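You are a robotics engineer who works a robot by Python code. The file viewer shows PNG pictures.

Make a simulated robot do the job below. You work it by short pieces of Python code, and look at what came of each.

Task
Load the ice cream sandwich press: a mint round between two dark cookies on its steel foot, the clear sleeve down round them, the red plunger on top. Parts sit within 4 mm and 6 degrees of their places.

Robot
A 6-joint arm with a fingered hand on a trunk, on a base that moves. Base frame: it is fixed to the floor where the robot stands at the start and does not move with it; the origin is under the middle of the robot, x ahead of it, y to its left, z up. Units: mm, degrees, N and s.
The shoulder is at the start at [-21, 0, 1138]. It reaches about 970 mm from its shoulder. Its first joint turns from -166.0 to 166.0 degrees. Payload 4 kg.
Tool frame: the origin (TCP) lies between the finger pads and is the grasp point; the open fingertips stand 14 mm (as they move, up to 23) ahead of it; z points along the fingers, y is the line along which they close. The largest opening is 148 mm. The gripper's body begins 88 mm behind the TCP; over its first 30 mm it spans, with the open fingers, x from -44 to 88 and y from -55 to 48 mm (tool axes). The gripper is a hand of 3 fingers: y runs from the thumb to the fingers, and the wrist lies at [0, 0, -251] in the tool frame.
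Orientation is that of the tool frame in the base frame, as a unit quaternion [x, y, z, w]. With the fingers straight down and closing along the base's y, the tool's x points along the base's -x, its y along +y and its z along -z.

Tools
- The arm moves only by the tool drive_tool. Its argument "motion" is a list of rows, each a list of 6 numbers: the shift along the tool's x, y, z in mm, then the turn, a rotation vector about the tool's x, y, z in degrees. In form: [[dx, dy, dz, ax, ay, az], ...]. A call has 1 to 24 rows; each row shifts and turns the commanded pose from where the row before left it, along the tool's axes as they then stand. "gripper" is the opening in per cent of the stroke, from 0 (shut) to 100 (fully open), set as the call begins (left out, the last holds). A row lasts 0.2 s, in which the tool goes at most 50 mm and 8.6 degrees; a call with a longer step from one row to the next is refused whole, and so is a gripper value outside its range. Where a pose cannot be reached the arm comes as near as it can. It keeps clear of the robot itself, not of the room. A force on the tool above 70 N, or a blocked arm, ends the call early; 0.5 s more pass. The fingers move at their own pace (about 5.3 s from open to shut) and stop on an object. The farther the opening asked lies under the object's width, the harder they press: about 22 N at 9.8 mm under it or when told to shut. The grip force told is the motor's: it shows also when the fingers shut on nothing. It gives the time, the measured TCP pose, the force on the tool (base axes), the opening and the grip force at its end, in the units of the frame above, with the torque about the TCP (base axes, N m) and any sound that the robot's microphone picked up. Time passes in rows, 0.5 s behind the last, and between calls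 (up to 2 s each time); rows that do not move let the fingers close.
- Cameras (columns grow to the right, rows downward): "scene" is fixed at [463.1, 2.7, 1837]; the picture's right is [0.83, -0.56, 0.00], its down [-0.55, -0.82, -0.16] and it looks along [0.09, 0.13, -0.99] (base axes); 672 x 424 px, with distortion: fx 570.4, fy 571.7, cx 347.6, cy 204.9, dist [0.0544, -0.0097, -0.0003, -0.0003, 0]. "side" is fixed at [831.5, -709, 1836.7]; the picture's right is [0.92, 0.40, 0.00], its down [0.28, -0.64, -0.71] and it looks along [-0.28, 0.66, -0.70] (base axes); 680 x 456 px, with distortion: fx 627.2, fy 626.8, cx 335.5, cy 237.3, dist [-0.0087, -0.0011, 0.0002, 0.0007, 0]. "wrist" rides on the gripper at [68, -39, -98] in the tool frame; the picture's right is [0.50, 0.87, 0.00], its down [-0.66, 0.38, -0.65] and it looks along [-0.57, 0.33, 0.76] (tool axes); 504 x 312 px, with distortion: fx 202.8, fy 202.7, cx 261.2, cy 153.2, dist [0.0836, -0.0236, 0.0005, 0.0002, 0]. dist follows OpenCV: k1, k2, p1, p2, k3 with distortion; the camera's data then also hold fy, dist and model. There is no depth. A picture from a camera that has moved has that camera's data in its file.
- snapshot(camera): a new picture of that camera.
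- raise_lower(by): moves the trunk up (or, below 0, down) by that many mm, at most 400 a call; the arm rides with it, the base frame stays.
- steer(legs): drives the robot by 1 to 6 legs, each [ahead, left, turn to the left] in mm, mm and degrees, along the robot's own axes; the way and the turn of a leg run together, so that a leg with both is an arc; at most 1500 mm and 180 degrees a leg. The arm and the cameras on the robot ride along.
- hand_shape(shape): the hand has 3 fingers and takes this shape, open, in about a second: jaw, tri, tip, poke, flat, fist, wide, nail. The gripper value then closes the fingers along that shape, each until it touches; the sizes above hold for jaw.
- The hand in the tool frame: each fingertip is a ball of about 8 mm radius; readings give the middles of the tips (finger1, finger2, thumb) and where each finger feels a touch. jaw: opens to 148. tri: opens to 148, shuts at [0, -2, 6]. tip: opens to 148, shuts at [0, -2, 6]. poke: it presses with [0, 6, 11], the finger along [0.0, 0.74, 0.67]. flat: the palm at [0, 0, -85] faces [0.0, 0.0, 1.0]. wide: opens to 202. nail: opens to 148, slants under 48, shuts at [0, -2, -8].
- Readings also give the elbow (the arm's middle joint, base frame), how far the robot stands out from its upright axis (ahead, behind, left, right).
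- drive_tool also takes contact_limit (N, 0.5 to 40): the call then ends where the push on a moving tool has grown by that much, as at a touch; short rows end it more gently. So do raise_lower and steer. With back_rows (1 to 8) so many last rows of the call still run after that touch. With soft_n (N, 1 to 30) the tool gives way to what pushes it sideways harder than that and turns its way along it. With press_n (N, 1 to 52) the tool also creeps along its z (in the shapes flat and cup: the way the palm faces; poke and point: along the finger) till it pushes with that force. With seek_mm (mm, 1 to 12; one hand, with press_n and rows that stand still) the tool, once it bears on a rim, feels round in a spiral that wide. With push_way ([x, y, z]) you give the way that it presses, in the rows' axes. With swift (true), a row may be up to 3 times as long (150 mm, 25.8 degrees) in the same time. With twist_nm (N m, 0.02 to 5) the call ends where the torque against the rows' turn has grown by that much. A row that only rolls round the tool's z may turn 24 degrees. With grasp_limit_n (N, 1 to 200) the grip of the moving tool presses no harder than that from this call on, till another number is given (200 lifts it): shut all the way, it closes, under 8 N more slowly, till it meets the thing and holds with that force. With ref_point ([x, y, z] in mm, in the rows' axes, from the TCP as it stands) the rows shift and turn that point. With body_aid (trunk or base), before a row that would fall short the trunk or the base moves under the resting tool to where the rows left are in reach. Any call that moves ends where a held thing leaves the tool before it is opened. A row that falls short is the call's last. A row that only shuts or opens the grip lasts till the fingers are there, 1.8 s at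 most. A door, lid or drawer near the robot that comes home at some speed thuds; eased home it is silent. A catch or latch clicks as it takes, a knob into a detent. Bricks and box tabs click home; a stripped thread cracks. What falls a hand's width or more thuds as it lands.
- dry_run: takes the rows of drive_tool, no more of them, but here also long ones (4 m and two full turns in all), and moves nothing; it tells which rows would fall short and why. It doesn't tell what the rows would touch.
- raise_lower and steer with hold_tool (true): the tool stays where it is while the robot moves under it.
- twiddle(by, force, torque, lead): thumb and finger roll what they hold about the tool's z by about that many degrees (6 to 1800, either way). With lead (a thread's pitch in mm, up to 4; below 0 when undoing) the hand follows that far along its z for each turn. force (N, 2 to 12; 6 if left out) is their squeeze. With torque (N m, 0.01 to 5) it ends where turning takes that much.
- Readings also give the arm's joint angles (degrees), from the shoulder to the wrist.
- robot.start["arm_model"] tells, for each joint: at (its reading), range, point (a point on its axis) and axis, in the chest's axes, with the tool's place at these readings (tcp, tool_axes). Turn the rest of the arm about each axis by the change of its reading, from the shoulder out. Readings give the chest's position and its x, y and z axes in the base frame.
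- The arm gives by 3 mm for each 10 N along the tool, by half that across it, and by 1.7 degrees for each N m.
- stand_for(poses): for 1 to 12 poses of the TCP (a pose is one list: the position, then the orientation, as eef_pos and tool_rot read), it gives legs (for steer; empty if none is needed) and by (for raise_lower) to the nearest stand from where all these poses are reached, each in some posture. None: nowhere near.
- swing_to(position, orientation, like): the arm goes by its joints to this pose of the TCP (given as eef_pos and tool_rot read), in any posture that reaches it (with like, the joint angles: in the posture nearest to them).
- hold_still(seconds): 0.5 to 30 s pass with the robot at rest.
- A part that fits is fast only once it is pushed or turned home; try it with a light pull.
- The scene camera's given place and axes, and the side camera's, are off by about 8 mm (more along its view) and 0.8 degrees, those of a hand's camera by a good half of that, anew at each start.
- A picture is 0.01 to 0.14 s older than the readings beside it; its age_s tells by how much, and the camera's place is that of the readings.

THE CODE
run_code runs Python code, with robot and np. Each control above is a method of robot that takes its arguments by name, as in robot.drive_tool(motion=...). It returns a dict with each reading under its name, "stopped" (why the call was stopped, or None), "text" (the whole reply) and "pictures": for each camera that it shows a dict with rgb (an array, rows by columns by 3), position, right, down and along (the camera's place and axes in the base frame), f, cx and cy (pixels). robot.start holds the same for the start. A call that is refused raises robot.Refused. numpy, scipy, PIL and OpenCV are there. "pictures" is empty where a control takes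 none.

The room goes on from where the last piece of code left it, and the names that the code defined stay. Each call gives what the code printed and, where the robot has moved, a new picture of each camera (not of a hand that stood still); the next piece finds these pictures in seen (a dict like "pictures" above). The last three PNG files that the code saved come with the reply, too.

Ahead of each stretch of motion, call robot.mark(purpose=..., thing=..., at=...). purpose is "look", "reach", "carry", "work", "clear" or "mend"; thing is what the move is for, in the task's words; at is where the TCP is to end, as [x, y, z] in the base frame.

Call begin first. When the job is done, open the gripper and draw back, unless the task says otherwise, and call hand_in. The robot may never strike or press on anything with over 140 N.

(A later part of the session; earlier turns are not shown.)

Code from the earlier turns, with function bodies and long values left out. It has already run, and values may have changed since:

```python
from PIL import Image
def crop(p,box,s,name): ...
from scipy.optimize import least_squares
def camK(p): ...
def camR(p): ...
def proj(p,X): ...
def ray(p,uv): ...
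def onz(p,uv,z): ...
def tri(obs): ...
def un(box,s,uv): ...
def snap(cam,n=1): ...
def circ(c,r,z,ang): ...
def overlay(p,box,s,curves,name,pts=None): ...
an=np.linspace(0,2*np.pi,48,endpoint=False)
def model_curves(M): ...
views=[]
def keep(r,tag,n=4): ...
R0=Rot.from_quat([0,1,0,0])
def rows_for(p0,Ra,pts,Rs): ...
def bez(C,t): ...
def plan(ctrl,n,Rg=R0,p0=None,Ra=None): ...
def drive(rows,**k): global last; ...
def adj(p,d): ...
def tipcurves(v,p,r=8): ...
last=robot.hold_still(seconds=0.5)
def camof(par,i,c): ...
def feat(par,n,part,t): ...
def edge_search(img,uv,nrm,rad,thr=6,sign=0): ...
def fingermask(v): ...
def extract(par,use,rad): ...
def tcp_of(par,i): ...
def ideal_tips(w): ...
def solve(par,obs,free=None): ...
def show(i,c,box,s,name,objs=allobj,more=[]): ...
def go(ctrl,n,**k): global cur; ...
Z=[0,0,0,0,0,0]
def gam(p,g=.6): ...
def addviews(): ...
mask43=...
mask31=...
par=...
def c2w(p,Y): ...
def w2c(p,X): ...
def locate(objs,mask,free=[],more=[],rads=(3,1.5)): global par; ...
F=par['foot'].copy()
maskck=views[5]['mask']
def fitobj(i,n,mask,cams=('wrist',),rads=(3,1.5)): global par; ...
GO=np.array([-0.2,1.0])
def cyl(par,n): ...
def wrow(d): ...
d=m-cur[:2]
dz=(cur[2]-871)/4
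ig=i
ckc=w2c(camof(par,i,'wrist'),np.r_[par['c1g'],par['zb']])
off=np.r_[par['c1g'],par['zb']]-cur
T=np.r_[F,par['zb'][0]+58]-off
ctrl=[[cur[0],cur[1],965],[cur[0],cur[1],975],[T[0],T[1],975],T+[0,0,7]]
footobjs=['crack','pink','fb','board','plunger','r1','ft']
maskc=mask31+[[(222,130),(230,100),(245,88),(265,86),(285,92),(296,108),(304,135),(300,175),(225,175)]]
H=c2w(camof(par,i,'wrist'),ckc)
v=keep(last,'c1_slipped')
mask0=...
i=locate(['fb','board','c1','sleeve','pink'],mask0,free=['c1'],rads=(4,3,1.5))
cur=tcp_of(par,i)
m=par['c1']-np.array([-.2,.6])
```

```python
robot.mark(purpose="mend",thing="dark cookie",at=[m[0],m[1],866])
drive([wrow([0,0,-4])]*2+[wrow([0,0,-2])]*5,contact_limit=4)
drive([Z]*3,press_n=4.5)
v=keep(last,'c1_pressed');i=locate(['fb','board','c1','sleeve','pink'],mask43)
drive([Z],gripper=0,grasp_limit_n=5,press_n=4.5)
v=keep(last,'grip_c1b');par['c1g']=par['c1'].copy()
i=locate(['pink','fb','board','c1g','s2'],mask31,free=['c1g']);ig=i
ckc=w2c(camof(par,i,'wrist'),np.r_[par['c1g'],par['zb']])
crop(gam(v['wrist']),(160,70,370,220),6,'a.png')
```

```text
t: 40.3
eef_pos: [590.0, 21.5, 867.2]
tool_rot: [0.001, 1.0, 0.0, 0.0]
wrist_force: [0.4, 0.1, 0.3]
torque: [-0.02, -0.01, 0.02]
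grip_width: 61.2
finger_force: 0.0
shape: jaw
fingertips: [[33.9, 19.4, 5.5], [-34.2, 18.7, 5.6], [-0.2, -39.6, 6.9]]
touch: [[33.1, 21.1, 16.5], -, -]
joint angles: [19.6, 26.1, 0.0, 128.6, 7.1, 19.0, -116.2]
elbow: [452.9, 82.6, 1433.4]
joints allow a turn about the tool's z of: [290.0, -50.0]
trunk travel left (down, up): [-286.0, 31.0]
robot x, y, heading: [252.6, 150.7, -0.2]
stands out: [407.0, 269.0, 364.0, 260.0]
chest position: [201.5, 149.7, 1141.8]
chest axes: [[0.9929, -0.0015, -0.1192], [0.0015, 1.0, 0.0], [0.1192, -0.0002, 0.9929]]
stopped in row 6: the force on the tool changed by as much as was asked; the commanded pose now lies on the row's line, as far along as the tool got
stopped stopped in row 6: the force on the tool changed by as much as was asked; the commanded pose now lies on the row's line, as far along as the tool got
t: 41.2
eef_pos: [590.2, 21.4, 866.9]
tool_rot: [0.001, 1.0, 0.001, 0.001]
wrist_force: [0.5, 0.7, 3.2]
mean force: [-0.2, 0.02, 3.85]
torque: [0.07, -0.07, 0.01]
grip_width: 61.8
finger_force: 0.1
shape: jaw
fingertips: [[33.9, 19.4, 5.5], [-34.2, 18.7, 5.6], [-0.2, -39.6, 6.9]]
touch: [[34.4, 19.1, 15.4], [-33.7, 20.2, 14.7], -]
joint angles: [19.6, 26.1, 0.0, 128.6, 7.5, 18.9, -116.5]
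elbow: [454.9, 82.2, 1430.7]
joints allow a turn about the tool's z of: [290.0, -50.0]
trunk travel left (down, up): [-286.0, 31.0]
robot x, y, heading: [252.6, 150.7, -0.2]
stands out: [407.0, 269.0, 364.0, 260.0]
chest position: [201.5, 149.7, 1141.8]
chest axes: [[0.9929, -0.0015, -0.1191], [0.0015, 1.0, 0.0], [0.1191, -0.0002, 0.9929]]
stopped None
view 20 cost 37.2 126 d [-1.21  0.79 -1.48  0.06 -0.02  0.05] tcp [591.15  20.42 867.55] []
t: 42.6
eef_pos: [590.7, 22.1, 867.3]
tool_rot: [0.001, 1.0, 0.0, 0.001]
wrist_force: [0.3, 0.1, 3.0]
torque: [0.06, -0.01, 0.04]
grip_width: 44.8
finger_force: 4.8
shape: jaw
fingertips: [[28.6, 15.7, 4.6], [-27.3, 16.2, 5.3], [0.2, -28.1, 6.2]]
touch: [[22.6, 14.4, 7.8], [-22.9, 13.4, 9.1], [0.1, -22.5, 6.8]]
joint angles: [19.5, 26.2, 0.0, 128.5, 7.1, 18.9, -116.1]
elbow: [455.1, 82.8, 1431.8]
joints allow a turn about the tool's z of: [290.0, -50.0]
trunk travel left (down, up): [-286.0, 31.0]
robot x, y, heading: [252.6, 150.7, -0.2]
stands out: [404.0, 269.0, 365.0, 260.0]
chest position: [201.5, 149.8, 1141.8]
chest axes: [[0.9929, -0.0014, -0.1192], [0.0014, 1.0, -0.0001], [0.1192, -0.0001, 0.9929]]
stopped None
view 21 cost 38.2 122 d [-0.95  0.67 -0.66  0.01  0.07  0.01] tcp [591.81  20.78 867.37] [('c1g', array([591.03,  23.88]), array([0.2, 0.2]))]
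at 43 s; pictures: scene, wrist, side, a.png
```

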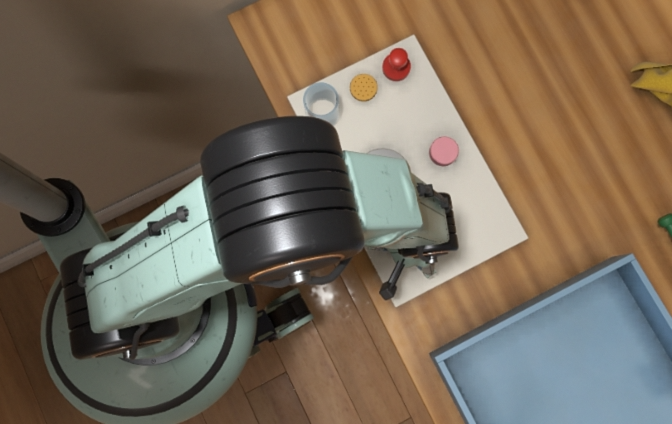

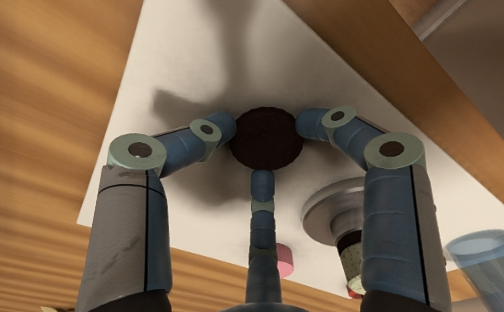

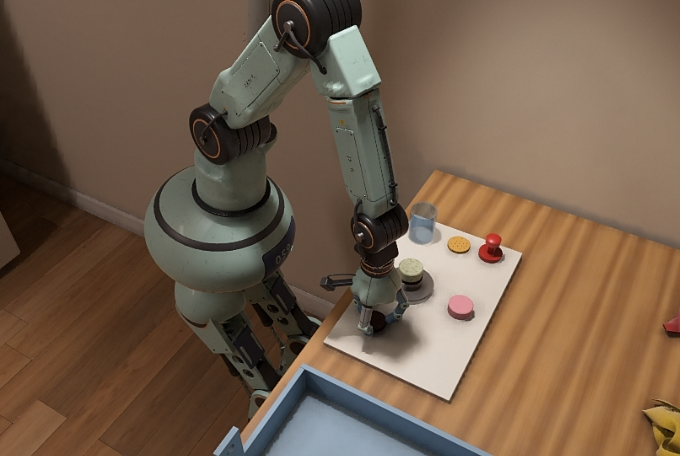

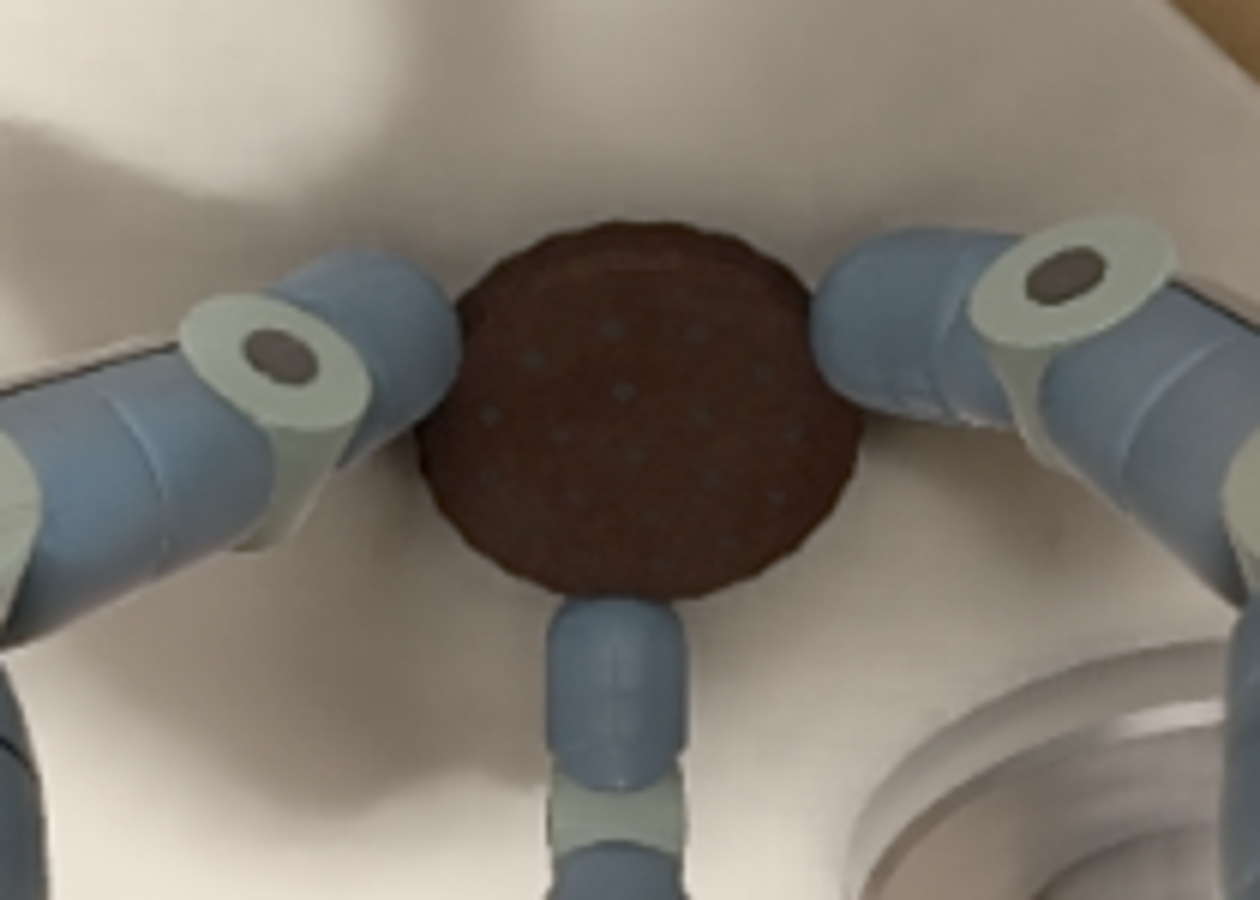

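```python
cur=tcp_of(par,ig);off=np.r_[par['c1g'],par['zb']]-cur;T=np.r_[F,par['zb'][0]+58]-off
robot.mark(purpose="carry",thing="dark cookie",at=list(map(float,T)))
drive([wrow([0,0,a]) for a in (1,2,3,4)])
v=keep(last,'c1_lift')
i=locate(['pink','fb','board','s2','sleeve'],maskck)
H=c2w(camof(par,i,'wrist'),ckc);print('held',H)
par['h_ck']=H.copy();H2=fitobj(i,'h_ck',mask31).copy();del par['h_ck']
crop(gam(v['wrist']),(160,70,370,220),6,'a.png')
```

```text
t: 43.8
eef_pos: [588.6, 22.0, 877.0]
tool_rot: [0.001, 1.0, 0.0, 0.0]
wrist_force: [0.0, -0.3, 0.2]
torque: [0.03, -0.01, 0.0]
grip_width: 44.8
finger_force: 5.8
shape: jaw
fingertips: [[28.6, 15.7, 4.6], [-27.3, 16.2, 5.3], [0.2, -28.1, 6.2]]
touch: [[22.4, 13.4, 6.8], [-21.7, 13.4, 6.8], [-0.5, -22.0, 6.1]]
joint angles: [19.7, 24.7, 0.0, 128.7, 6.7, 20.3, -115.8]
elbow: [450.6, 84.8, 1441.2]
joints allow a turn about the tool's z of: [290.0, -50.0]
trunk travel left (down, up): [-286.0, 31.0]
robot x, y, heading: [252.6, 150.7, -0.2]
stands out: [403.0, 269.0, 364.0, 260.0]
chest position: [201.5, 149.7, 1141.8]
chest axes: [[0.9929, -0.0015, -0.1191], [0.0015, 1.0, 0.0], [0.1191, -0.0001, 0.9929]]
stopped None
view 22 cost 38.4 111 d [-1.31 -0.72  0.13  0.03 -0.02 -0.01] tcp [590.64  20.1  877.23] []
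held [590.01238639  23.19541813 862.36643784]
h_ck [590.79  23.72 861.09] [0.3  0.24 0.46] 22 off foot [ -33.16 -118.04]
at 44 s; pictures: scene, wrist, side, a.png
```

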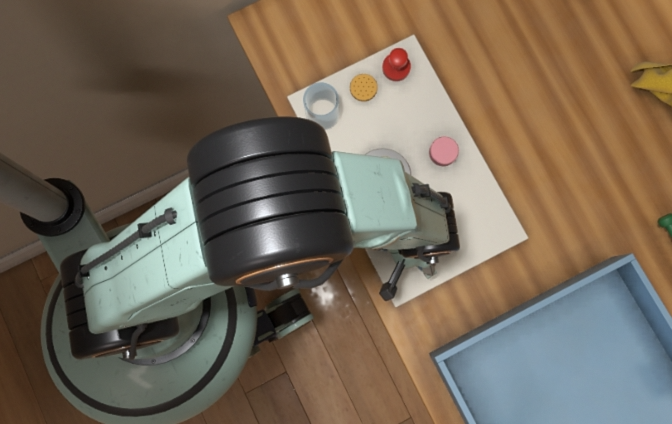

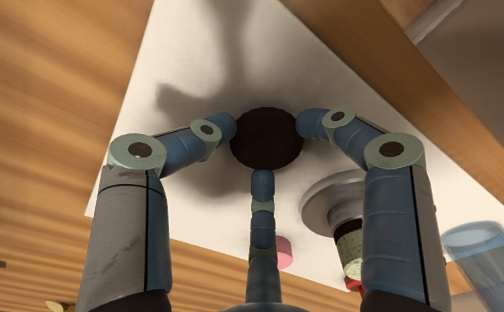

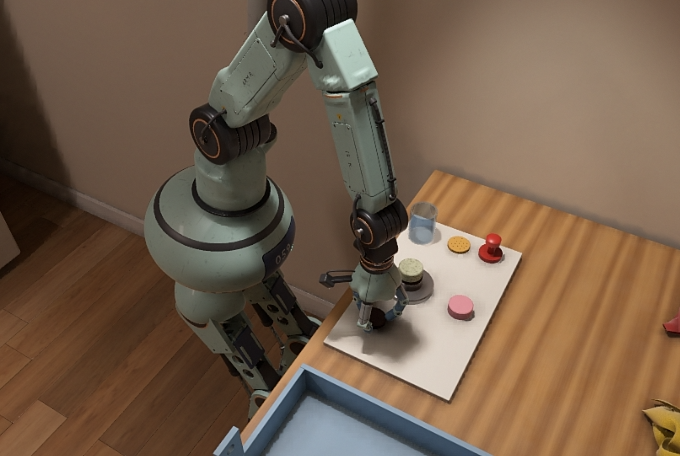

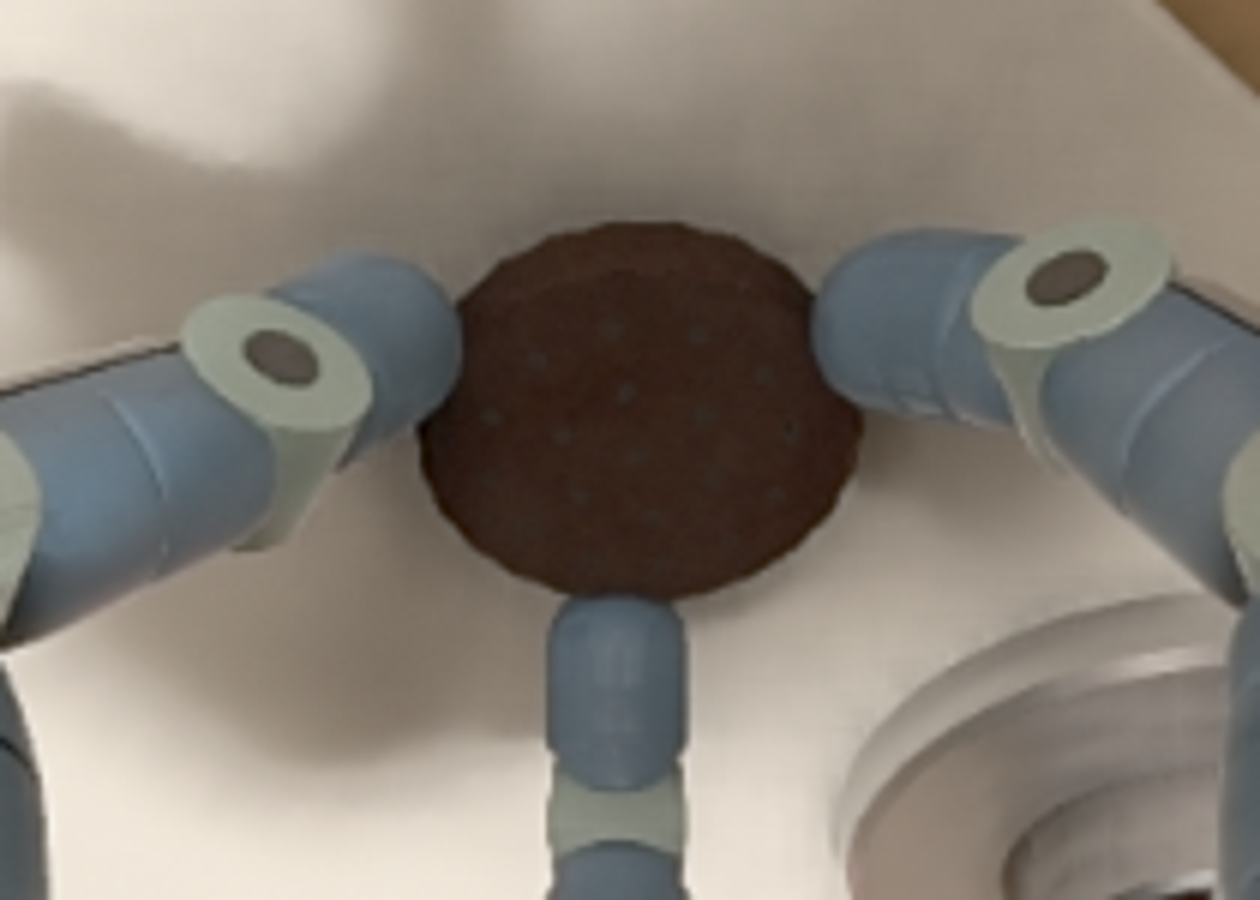

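```python
cur=tcp_of(par,len(views)-1)
ctrl=[[cur[0],cur[1]+3,955],[cur[0]+3,cur[1]+12,955],[T[0],T[1],955],T+[0,0,7]]
print(plan(ctrl,16,p0=cur,Ra=R0)[1].round())
robot.mark(purpose="carry",thing="dark cookie",at=list(map(float,T)))
go(ctrl,16)
v=keep(last,'c1_over',6)
i=locate(footobjs,maskc)
H=c2w(camof(par,i,'wrist'),ckc);print('held',H,F-H[:2])
par['h_ck']=H.copy();H2=fitobj(i,'h_ck',mask31).copy()
show(i,'wrist',(180,20,350,180),7,'a.png',['r1','h_ck','s2'])
show(i,'side',(370,230,450,320),11,'b.png',['fb','h_ck','s1'])
del par['h_ck']
```

```text
[[591.  20. 882.]
 [591.  21. 889.]
 [591.  21. 898.]
 [591.  23. 909.]
 [592.  26. 922.]
 [594.  33. 934.]
 [597.  44. 943.]
 [601.  58. 948.]
 [605.  73. 950.]
 [610.  87. 950.]
 [614. 101. 949.]
 [617. 113. 947.]
 [620. 124. 944.]
 [623. 132. 941.]
 [624. 137. 936.]
 [625. 139. 932.]]
t: 47.3
eef_pos: [623.3, 140.1, 931.7]
tool_rot: [0.001, 1.0, 0.0, 0.0]
wrist_force: [0.1, -0.4, -0.5]
torque: [0.01, -0.02, 0.0]
grip_width: 43.6
finger_force: 4.9
shape: jaw
fingertips: [[27.3, 16.7, 4.5], [-27.3, 16.2, 5.3], [0.2, -28.1, 6.2]]
touch: [[21.6, 14.4, 7.1], [-22.1, 14.4, 7.7], [0.2, -22.4, 6.8]]
joint angles: [1.2, 17.5, 0.0, 126.0, 0.2, 29.8, -91.4]
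elbow: [421.5, 143.9, 1462.4]
joints allow a turn about the tool's z of: [260.0, -80.0]
trunk travel left (down, up): [-286.0, 31.0]
robot x, y, heading: [252.6, 150.7, -0.2]
stands out: [437.0, 269.0, 365.0, 260.0]
chest position: [201.7, 149.7, 1141.8]
chest axes: [[0.9929, -0.0015, -0.1193], [0.0015, 1.0, 0.0], [0.1193, -0.0001, 0.9929]]
stopped None
view 23 cost 40.7 178 d [-0.31  0.21 -0.74  0.04 -0.04  0.06] tcp [624.35 139.54 931.5 ] []
held [623.72334846 142.43248948 916.55810572] [ 0.22017525 -0.66748586]
h_ck [621.75 141.25 917.85] [0.34 0.21 0.45] 22 off foot [-2.19 -0.52]
at 47 s; pictures: scene, wrist, side, a.png, b.png
```

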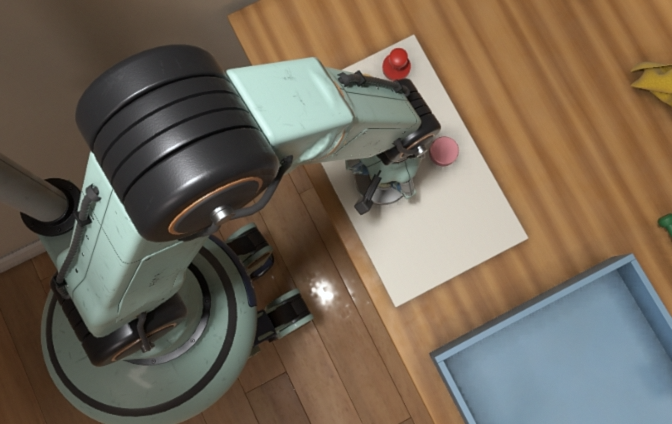

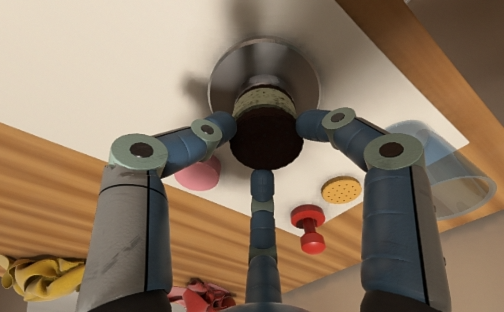

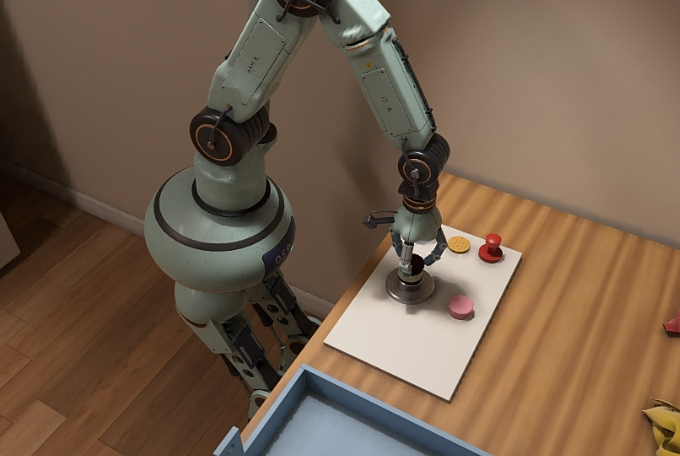

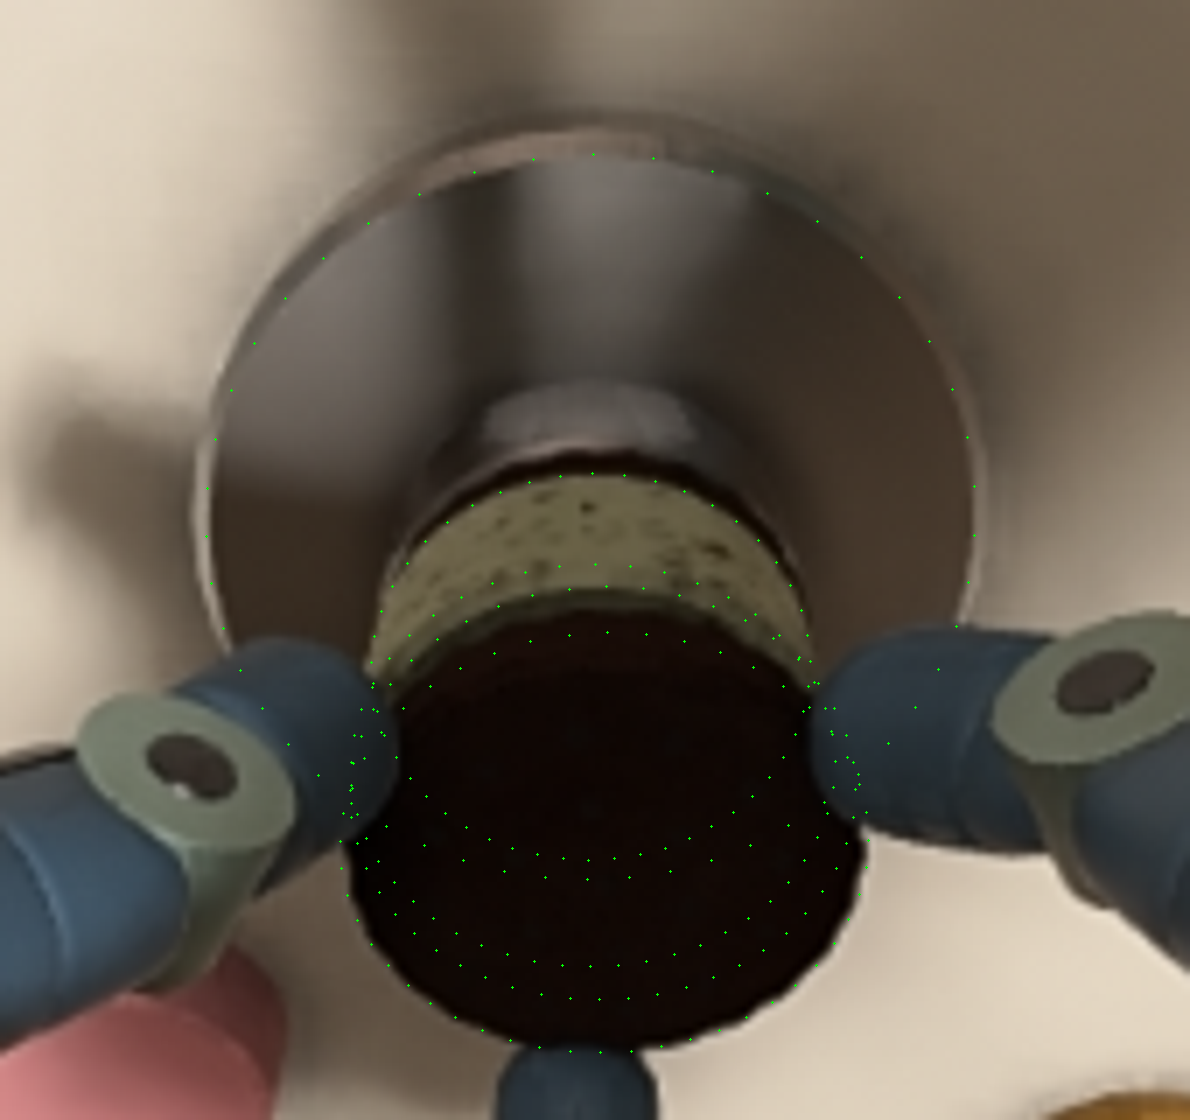

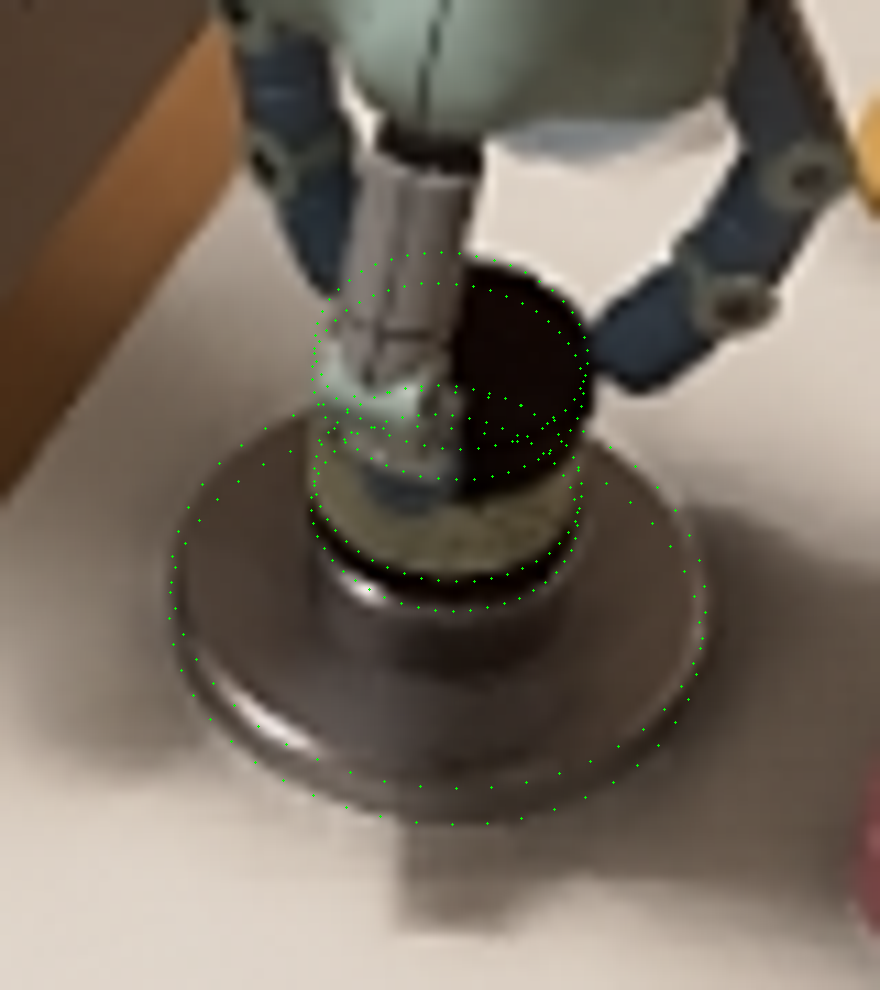

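```python
drive([wrow([.15,-.25,-1.9])]*2,contact_limit=2)
v=keep(last,'c1_low');i=locate(footobjs,maskc)
H=c2w(camof(par,i,'wrist'),ckc)+[-.1,.2,0];d=np.clip(F-H[:2],-1.5,1.5);print('held',H,d)
n=int(np.clip(round((H[2]-910.4+1.2)/.7),1,8))
drive([wrow([d[0],d[1],-.4])]+[wrow([0,0,-.7])]*n,contact_limit=1.5)
v=keep(last,'c1_down');i=locate(footobjs,maskc)
H=c2w(camof(par,i,'wrist'),ckc);print('held',H,F-H[:2])
par['s3']=H[:2].copy();fitobj(i,'s3',mask31,rads=(2,1.5))
crop(gam(v['wrist']),(160,30,370,190),6,'a.png');crop(gam(v['side']),(360,230,470,320),9,'b.png')
```

```text
t: 48.2
eef_pos: [624.1, 138.8, 928.4]
tool_rot: [0.001, 1.0, 0.0, 0.0]
wrist_force: [-0.5, -1.0, 0.6]
torque: [0.01, -0.01, -0.01]
grip_width: 43.6
finger_force: 5.0
shape: jaw
fingertips: [[27.9, 15.8, 4.5], [-26.6, 16.2, 4.9], [0.2, -28.1, 6.2]]
touch: [[22.0, 14.5, 7.2], [-21.6, 14.1, 6.8], [0.2, -21.6, 7.2]]
joint angles: [1.3, 17.9, 0.0, 126.0, 0.3, 29.3, -91.6]
elbow: [424.7, 145.0, 1463.0]
joints allow a turn about the tool's z of: [260.0, -80.0]
trunk travel left (down, up): [-286.0, 31.0]
robot x, y, heading: [252.6, 150.7, -0.2]
stands out: [438.0, 269.0, 364.0, 260.0]
chest position: [201.6, 149.6, 1141.9]
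chest axes: [[0.9929, -0.0015, -0.1192], [0.0015, 1.0, 0.0], [0.1192, -0.0002, 0.9929]]
stopped None
view 24 cost 42.2 178 d [-0.01 -0.34 -0.62 -0.03 -0.04  0.05] tcp [624.81 138.73 927.94] []
held [624.18648103 141.95329924 913.11257824] [-0.24295732 -0.18829563]
t: 49.2
eef_pos: [624.0, 138.9, 928.3]
tool_rot: [0.001, 1.0, 0.0, 0.0]
wrist_force: [0.4, 0.5, 1.0]
torque: [-0.02, -0.01, 0.01]
grip_width: 43.6
finger_force: 5.1
shape: jaw
fingertips: [[27.9, 15.8, 4.5], [-26.6, 16.2, 4.9], [0.2, -28.1, 6.2]]
touch: [[21.7, 14.5, 6.3], [-20.8, 14.1, 7.3], [0.1, -21.9, 6.7]]
joint angles: [1.3, 17.9, 0.0, 126.0, 0.3, 29.2, -91.6]
elbow: [422.5, 147.7, 1461.7]
joints allow a turn about the tool's z of: [260.0, -80.0]
trunk travel left (down, up): [-286.0, 31.0]
robot x, y, heading: [252.6, 150.7, -0.2]
stands out: [438.0, 269.0, 364.0, 260.0]
chest position: [201.5, 149.7, 1141.8]
chest axes: [[0.9929, -0.0015, -0.1191], [0.0015, 1.0, 0.0], [0.1191, -0.0002, 0.9929]]
stopped in row 2: the force on the tool changed by as much as was asked; the commanded pose now lies on the row's line, as far along as the tool got
stopped stopped in row 2: the force on the tool changed by as much as was asked; the commanded pose now lies on the row's line, as far along as the tool got
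view 25 cost 41.1 176 d [ 0.1  -0.39 -0.7  -0.01 -0.06  0.05] tcp [624.47 138.88 927.78] []
held [623.9907273  141.95245586 912.98896108] [-0.04720359 -0.18745225]
s3 [625.41 142.49] [0.17 0.19] 21 off foot [1.47 0.72]
at 49 s; pictures: scene, wrist, side, a.png, b.png
```

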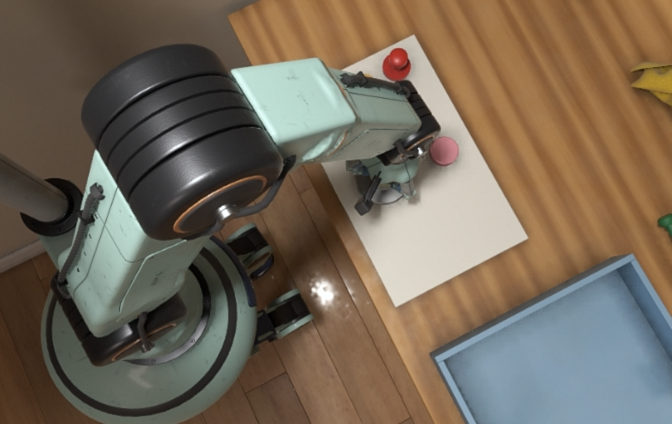

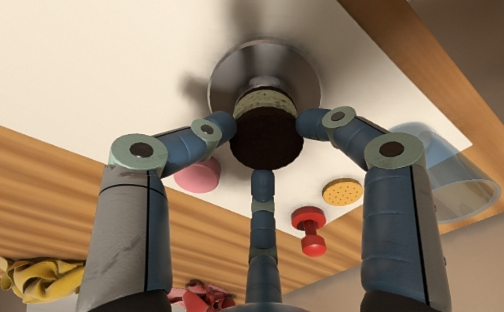

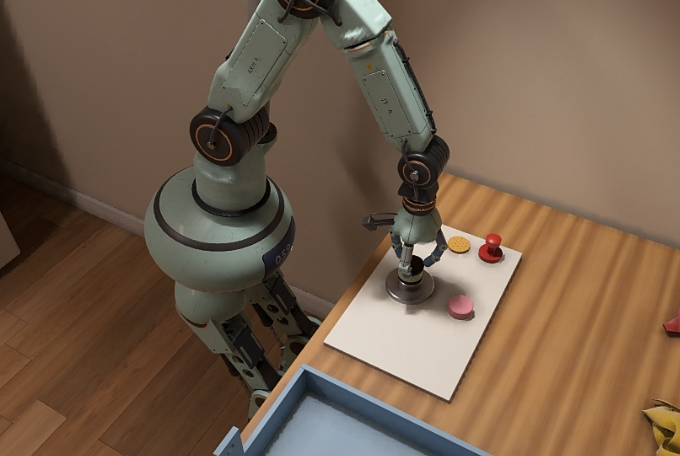

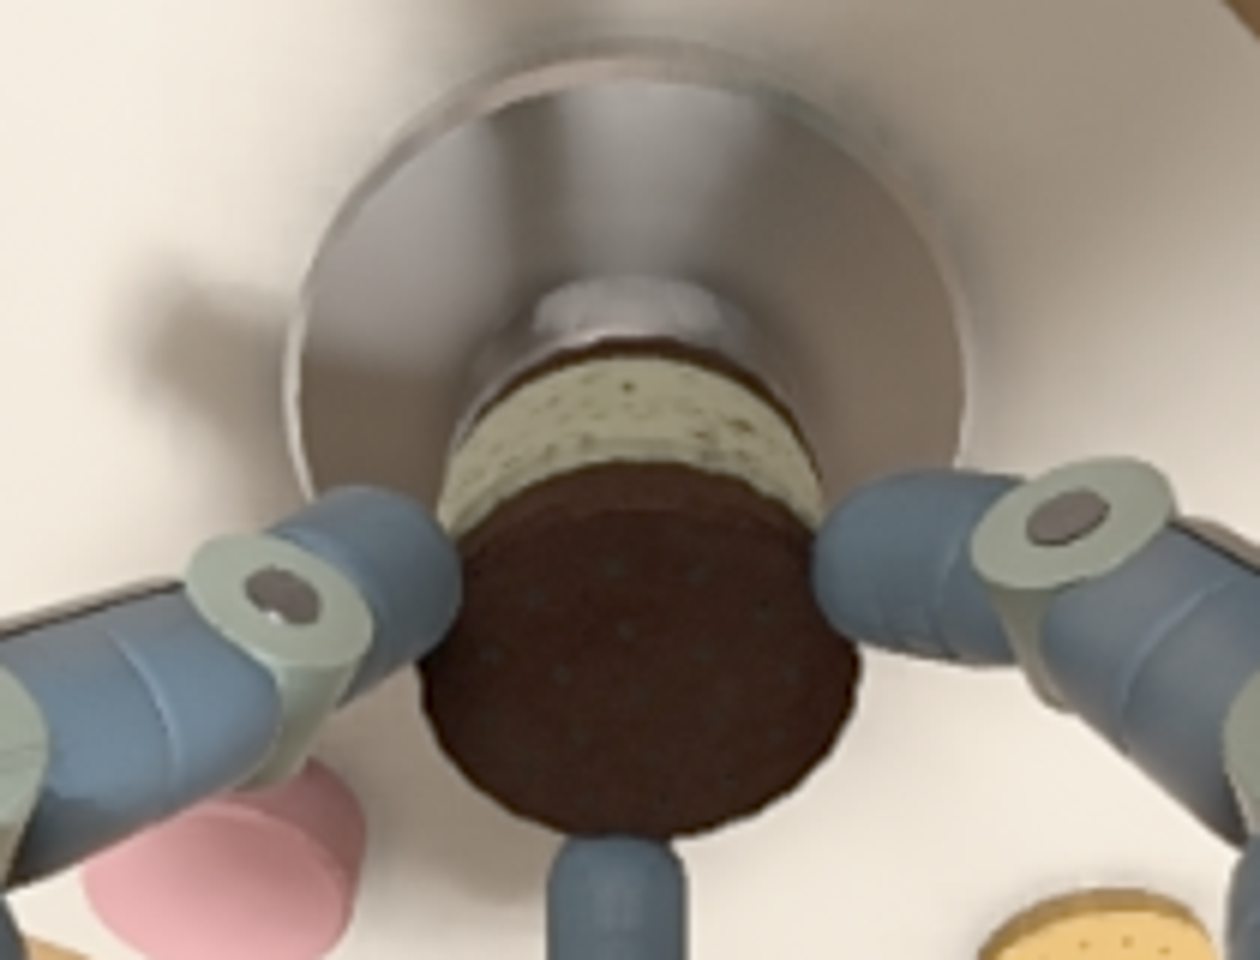

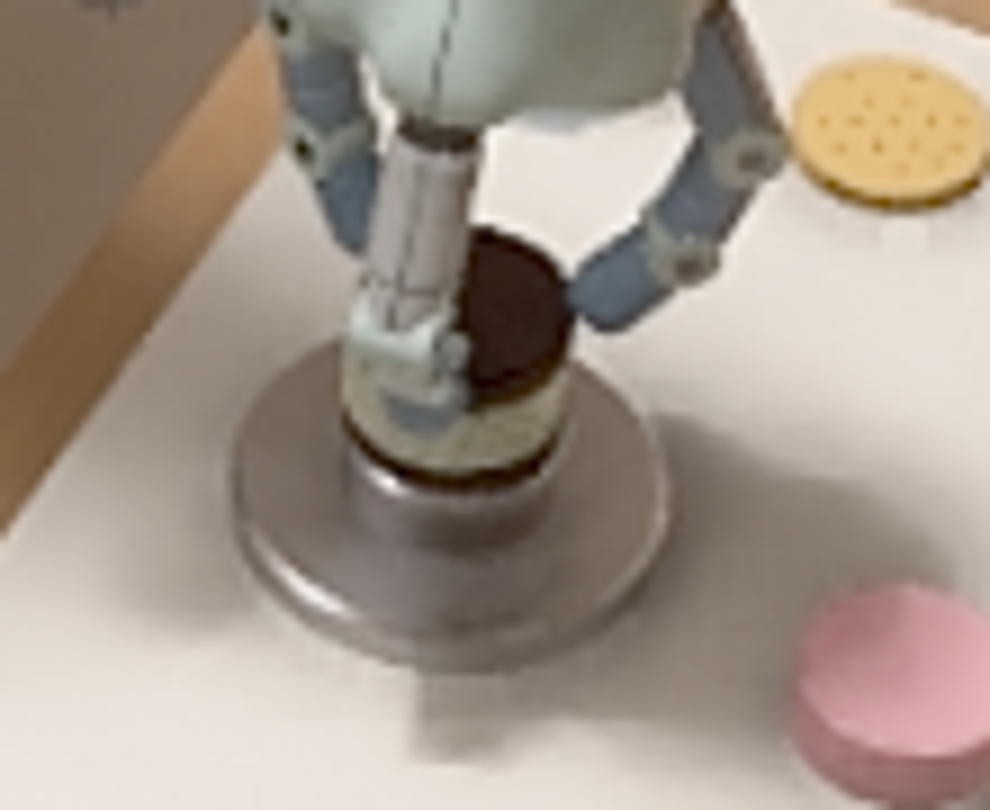

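```python
def ringfit(items,r0,z0,rad=2.5,thr=1.5):
    x=np.array([r0,z0],float)
    for rad_ in (rad,1.5):
        O=[]
        for i,c_,ce,zo,t in items:
            p=camof(par,i,c_);uv=proj(p,circ(ce,x[0],zo+x[1],t));tg=proj(p,circ(ce,x[0],zo+x[1],t+1e-4))-uv;tg/=np.linalg.norm(tg,axis=1)[:,None];nr=np.c_[-tg[:,1],tg[:,0]]
            e,ok=edge_search(np.asarray(p['rgb'],float),uv,nr,rad_,thr=thr);O.append((p,ce,zo,t[ok],e[ok],nr[ok]))
        f=lambda x:np.concatenate([((proj(p,circ(ce,x[0],zo+x[1],t))-e)*nr).sum(1) for p,ce,zo,t,e,nr in O])
        r=least_squares(f,x,loss='cauchy',f_scale=.3);x=r.x
    return x,np.median(np.abs(r.fun)),len(r.fun)
zb=par['zb'][0]
def tile(ims,name):
    ims=[Image.open(n).copy() for n in ims];W=sum(i.width for i in ims);Hh=max(i.height for i in ims)
    o=Image.new('RGB',(W,Hh));x=0
    for i_ in ims:o.paste(i_,(x,0));x+=i_.width
    o.save(name)
pk=par['pink']
cs=[circ(pk,25,zb,an),circ(pk,25,zb+20,an),circ(pk,23.5,zb+22,an)]
overlay(camof(par,4,'wrist'),(280,198,346,258),10,cs,'t1.png');overlay(camof(par,2,'wrist'),(272,150,338,210),10,cs,'t2.png');tile(['t1.png','t2.png'],'a.png')
s2=par['s2'];z=zb+38
overlay(gam(camof(par,15,'wrist')),(215,85,315,190),11,[circ(s2,25,z,an),circ(s2,25,z+20,an),circ(s2,23.5,z+22,an)],'b.png')
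overlay(camof(par,16,'wrist'),(305,185,385,275),12,[circ(s2,25,z-8,an),circ(s2,25,z,an),circ(s2,23.5,z+22,an)],'c.png')
last=robot.hold_still(seconds=0.5);print(last['text'])
```

```text
t: 49.7
eef_pos: [624.0, 138.9, 928.3]
tool_rot: [0.001, 1.0, 0.0, 0.0]
wrist_force: [-0.6, 0.7, 0.9]
mean force: [-0.24, -0.15, 0.71]
torque: [0.05, 0.02, -0.04]
grip_width: 43.6
finger_force: 4.8
shape: jaw
fingertips: [[27.9, 15.8, 4.5], [-26.6, 16.2, 4.9], [0.2, -28.1, 6.2]]
touch: [[21.7, 14.2, 7.2], [-20.9, 13.4, 6.1], [-0.3, -22.0, 7.0]]
joint angles: [1.3, 17.9, 0.0, 126.0, 0.3, 29.2, -91.6]
elbow: [422.5, 147.7, 1461.7]
trunk travel left (down, up): [-286.0, 31.0]
robot x, y, heading: [252.6, 150.7, -0.2]
stands out: [438.0, 269.0, 364.0, 260.0]
chest position: [201.5, 149.7, 1141.9]
chest axes: [[0.9929, -0.0015, -0.1191], [0.0015, 1.0, 0.0], [0.1191, -0.0002, 0.9929]]
at 50 s; pictures: scene, wrist, side, a.png, b.png, c.png
```

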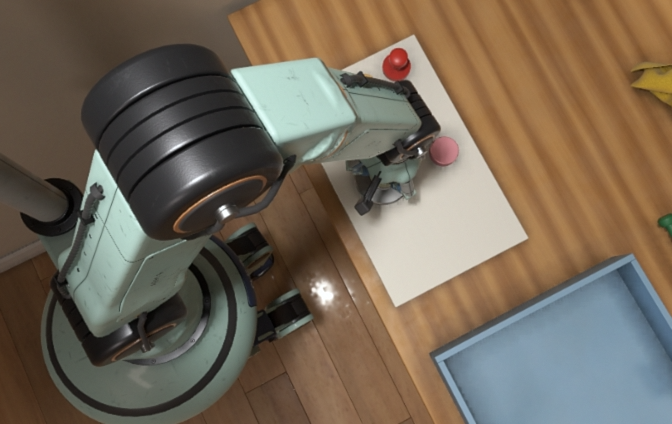

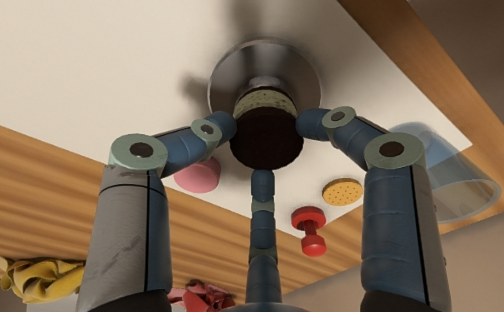

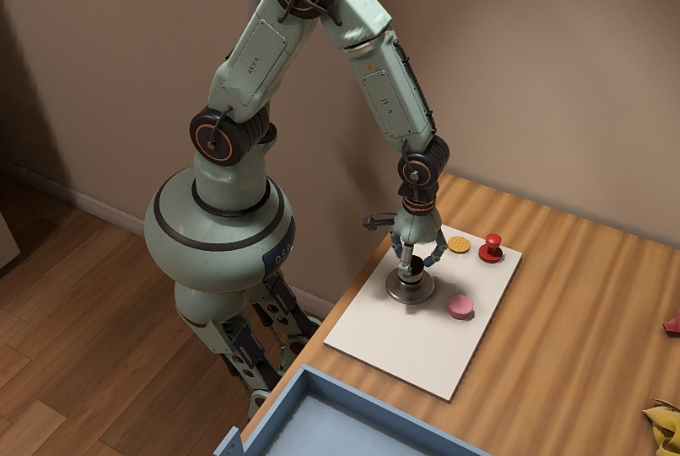

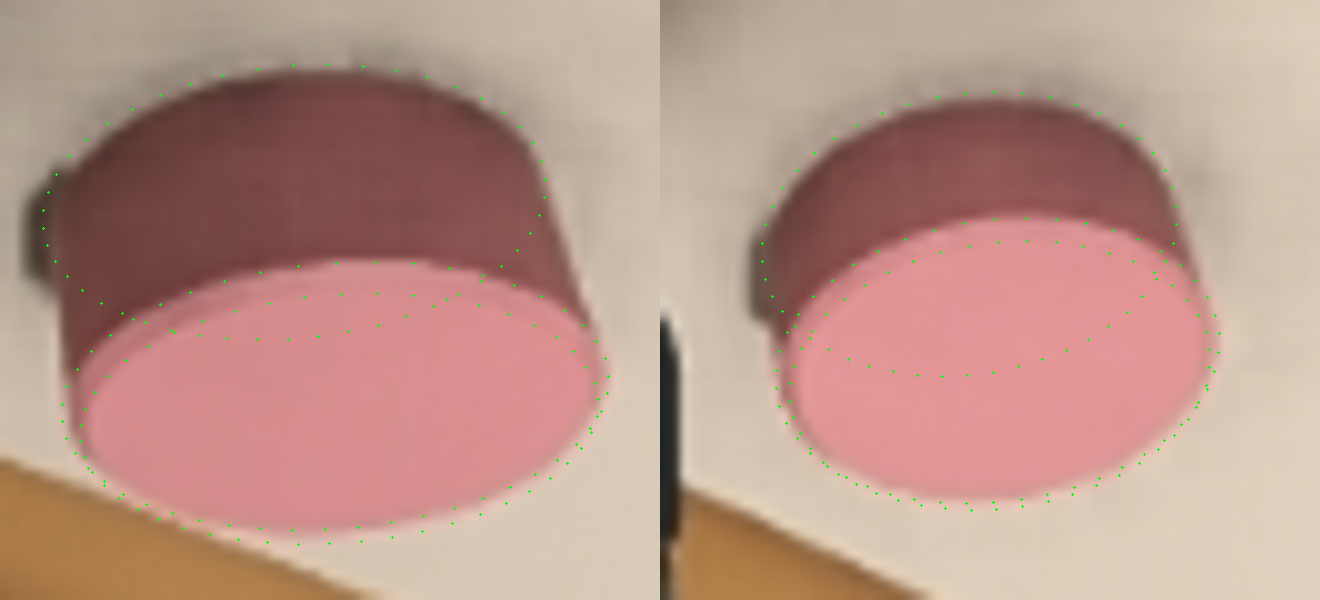

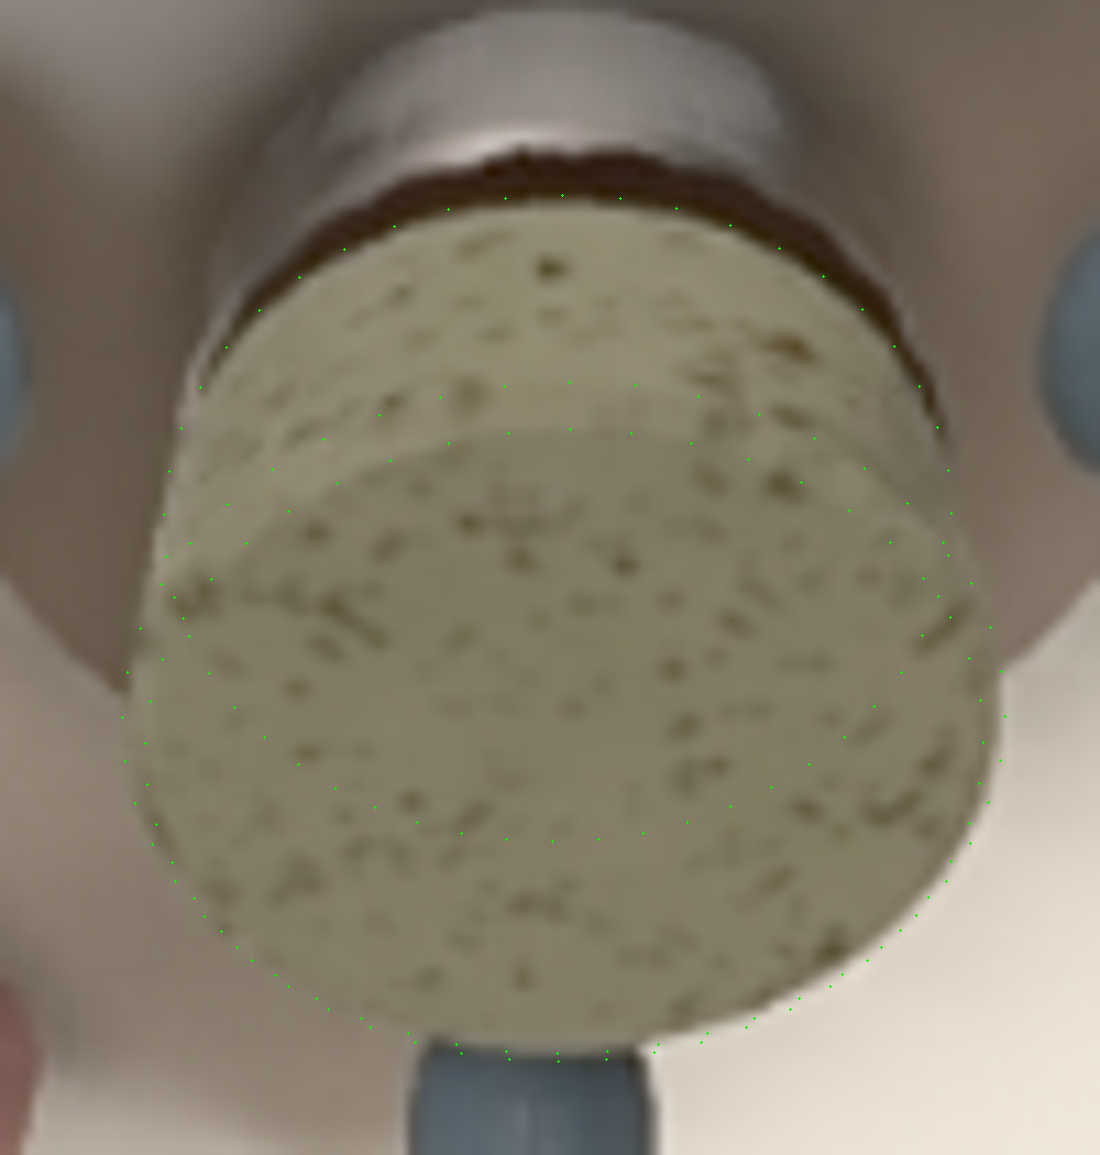

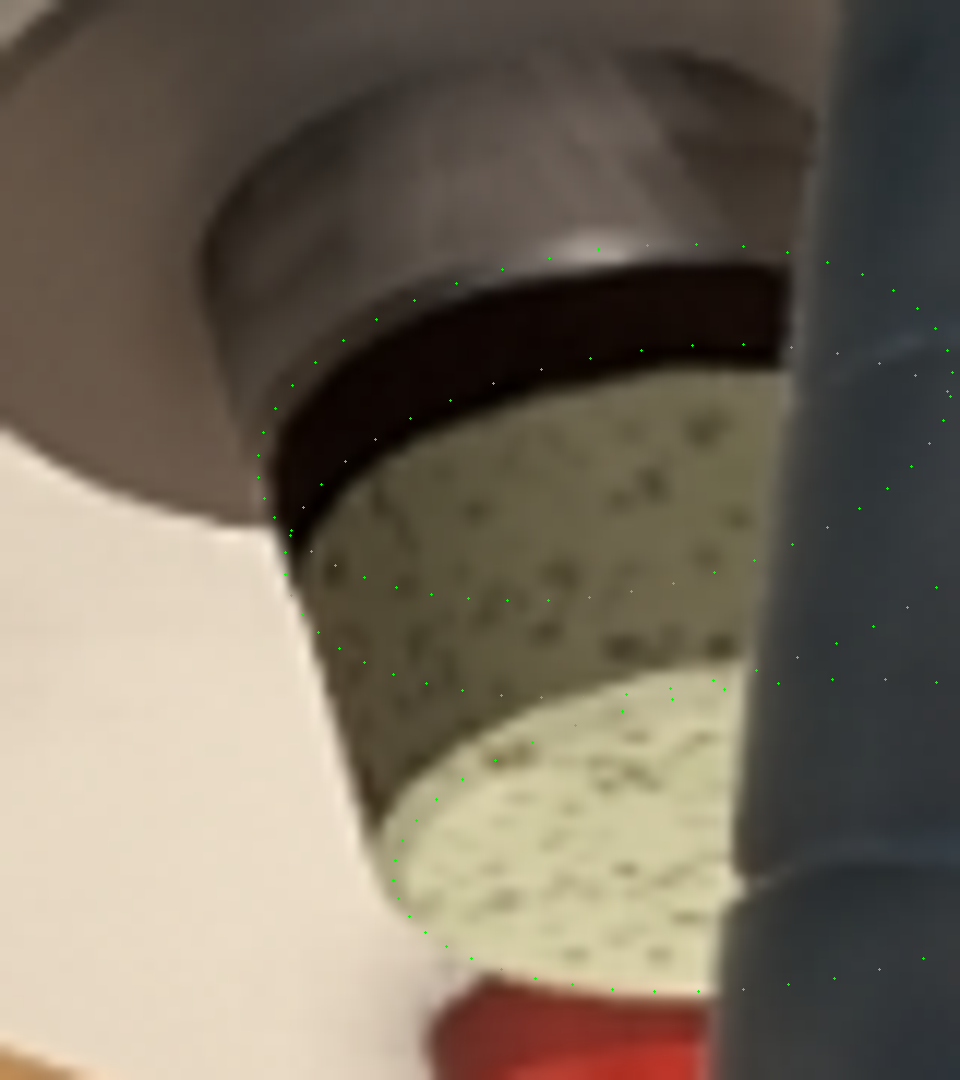

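```python
_cyl4=cyl
def cyl(par,n):
    z=par['zb'][0]+60.5
    if n=='s3': return par[n],par['ck'][0],z,z+8
    if n=='sg': return par[n],par['sl'][0],par['zb'][0],par['zb'][0]+par['sl'][1]
    if n=='pg': return par[n],par['pl'][0],par['zb'][0],par['zb'][0]+par['pl'][1]
    return _cyl4(par,n)
cur=tcp_of(par,len(views)-1)
robot.mark(purpose="clear",thing="dark cookie",at=list(map(float,cur)))
drive([Z],gripper=44)
par['s3']=F.copy()
v=keep(last,'c1_free');i=locate(footobjs,mask43+maskc[-1:]);fitobj(i,'s3',mask43,rads=(2,1.5))
crop(gam(v['wrist']),(160,30,370,190),6,'a.png')
cur=tcp_of(par,i);m=par['sleeve']-GO
ctrl=[[cur[0],cur[1],985],[cur[0],cur[1]+20,975],[m[0],m[1],995],[m[0],m[1],956]]
print(plan(ctrl,10,p0=cur,Ra=R0)[1].round())
robot.mark(purpose="reach",thing="clear sleeve",at=[m[0],m[1],918])
go(ctrl,10,gripper=53)
v=keep(last,'over_sleeve')
mask53=[[(58,312),(58,128),(150,98),(185,90),(212,102),(208,130),(180,160),(145,182),(175,312)],[(355,312),(380,168),(340,136),(312,124),(316,92),(388,90),(415,122),(458,128),(468,312)],[(242,312),(247,176),(278,176),(286,312)]]
i=locate(['crack','plunger','board','sleeve','fb','pink'],mask53,free=['sleeve'])
show(i,'wrist',(0,0,504,290),3,'b.png',['crack','plunger','board','sleeve'])
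show(i,'side',(370,235,450,315),12,'c.png',['s3','fb'])
```

```text
t: 50.9
eef_pos: [624.0, 139.0, 928.0]
tool_rot: [0.001, 1.0, 0.0, 0.0]
wrist_force: [0.2, 0.0, 0.2]
mean force: [0.26, 0.1, 0.36]
torque: [0.0, 0.01, -0.01]
grip_width: 67.0
finger_force: 0.1
shape: jaw
fingertips: [[34.9, 20.7, 5.6], [-34.5, 19.5, 6.8], [0.3, -40.5, 5.2]]
joint angles: [1.3, 18.0, 0.0, 126.0, 0.3, 29.2, -91.6]
elbow: [422.5, 147.7, 1461.7]
joints allow a turn about the tool's z of: [260.0, -80.0]
trunk travel left (down, up): [-286.0, 31.0]
robot x, y, heading: [252.6, 150.7, -0.2]
stands out: [442.0, 269.0, 364.0, 260.0]
chest position: [201.6, 149.7, 1141.8]
chest axes: [[0.9929, -0.0015, -0.1192], [0.0015, 1.0, 0.0], [0.1192, -0.0002, 0.9929]]
stopped None
view 26 cost 43.9 197 d [ 0.2  -0.45 -0.74 -0.   -0.05  0.06] tcp [624.47 138.92 927.46] []
s3 [623.76 142.18] [0.12 0.12] 38 off foot [-0.18  0.41]
[[624. 139. 937.]
 [624. 142. 953.]
 [623. 156. 968.]
 [619. 180. 976.]
 [615. 207. 979.]
 [610. 233. 980.]
 [606. 258. 978.]
 [602. 279. 973.]
 [600. 293. 964.]
 [599. 296. 956.]]
t: 53.3
eef_pos: [598.2, 295.9, 956.5]
tool_rot: [0.001, 1.0, -0.001, 0.0]
wrist_force: [-1.2, 0.5, -0.4]
torque: [0.04, 0.02, 0.0]
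grip_width: 78.6
finger_force: 0.0
shape: jaw
fingertips: [[40.9, 22.9, 6.0], [-40.4, 22.8, 6.3], [0.6, -46.9, 5.5]]
joint angles: [-22.4, 14.9, 0.0, 124.8, -4.7, 34.1, -63.8]
elbow: [396.5, 200.0, 1472.8]
joints allow a turn about the tool's z of: [230.0, -110.0]
trunk travel left (down, up): [-286.0, 31.0]
robot x, y, heading: [252.6, 150.7, -0.2]
stands out: [419.0, 269.0, 364.0, 260.0]
chest position: [201.7, 149.6, 1141.9]
chest axes: [[0.9929, -0.0015, -0.1193], [0.0015, 1.0, 0.0], [0.1193, -0.0002, 0.9929]]
stopped None
view 27 cost 50.2 192 d [-0.36 -0.43  0.71  0.08  0.03  0.09] tcp [599.48 294.43 955.91] [('sleeve', array([599.08, 295.98]), array([0.21, 0.22]))]
at 53 s; pictures: scene, wrist, side, a.png, b.png, c.png
```

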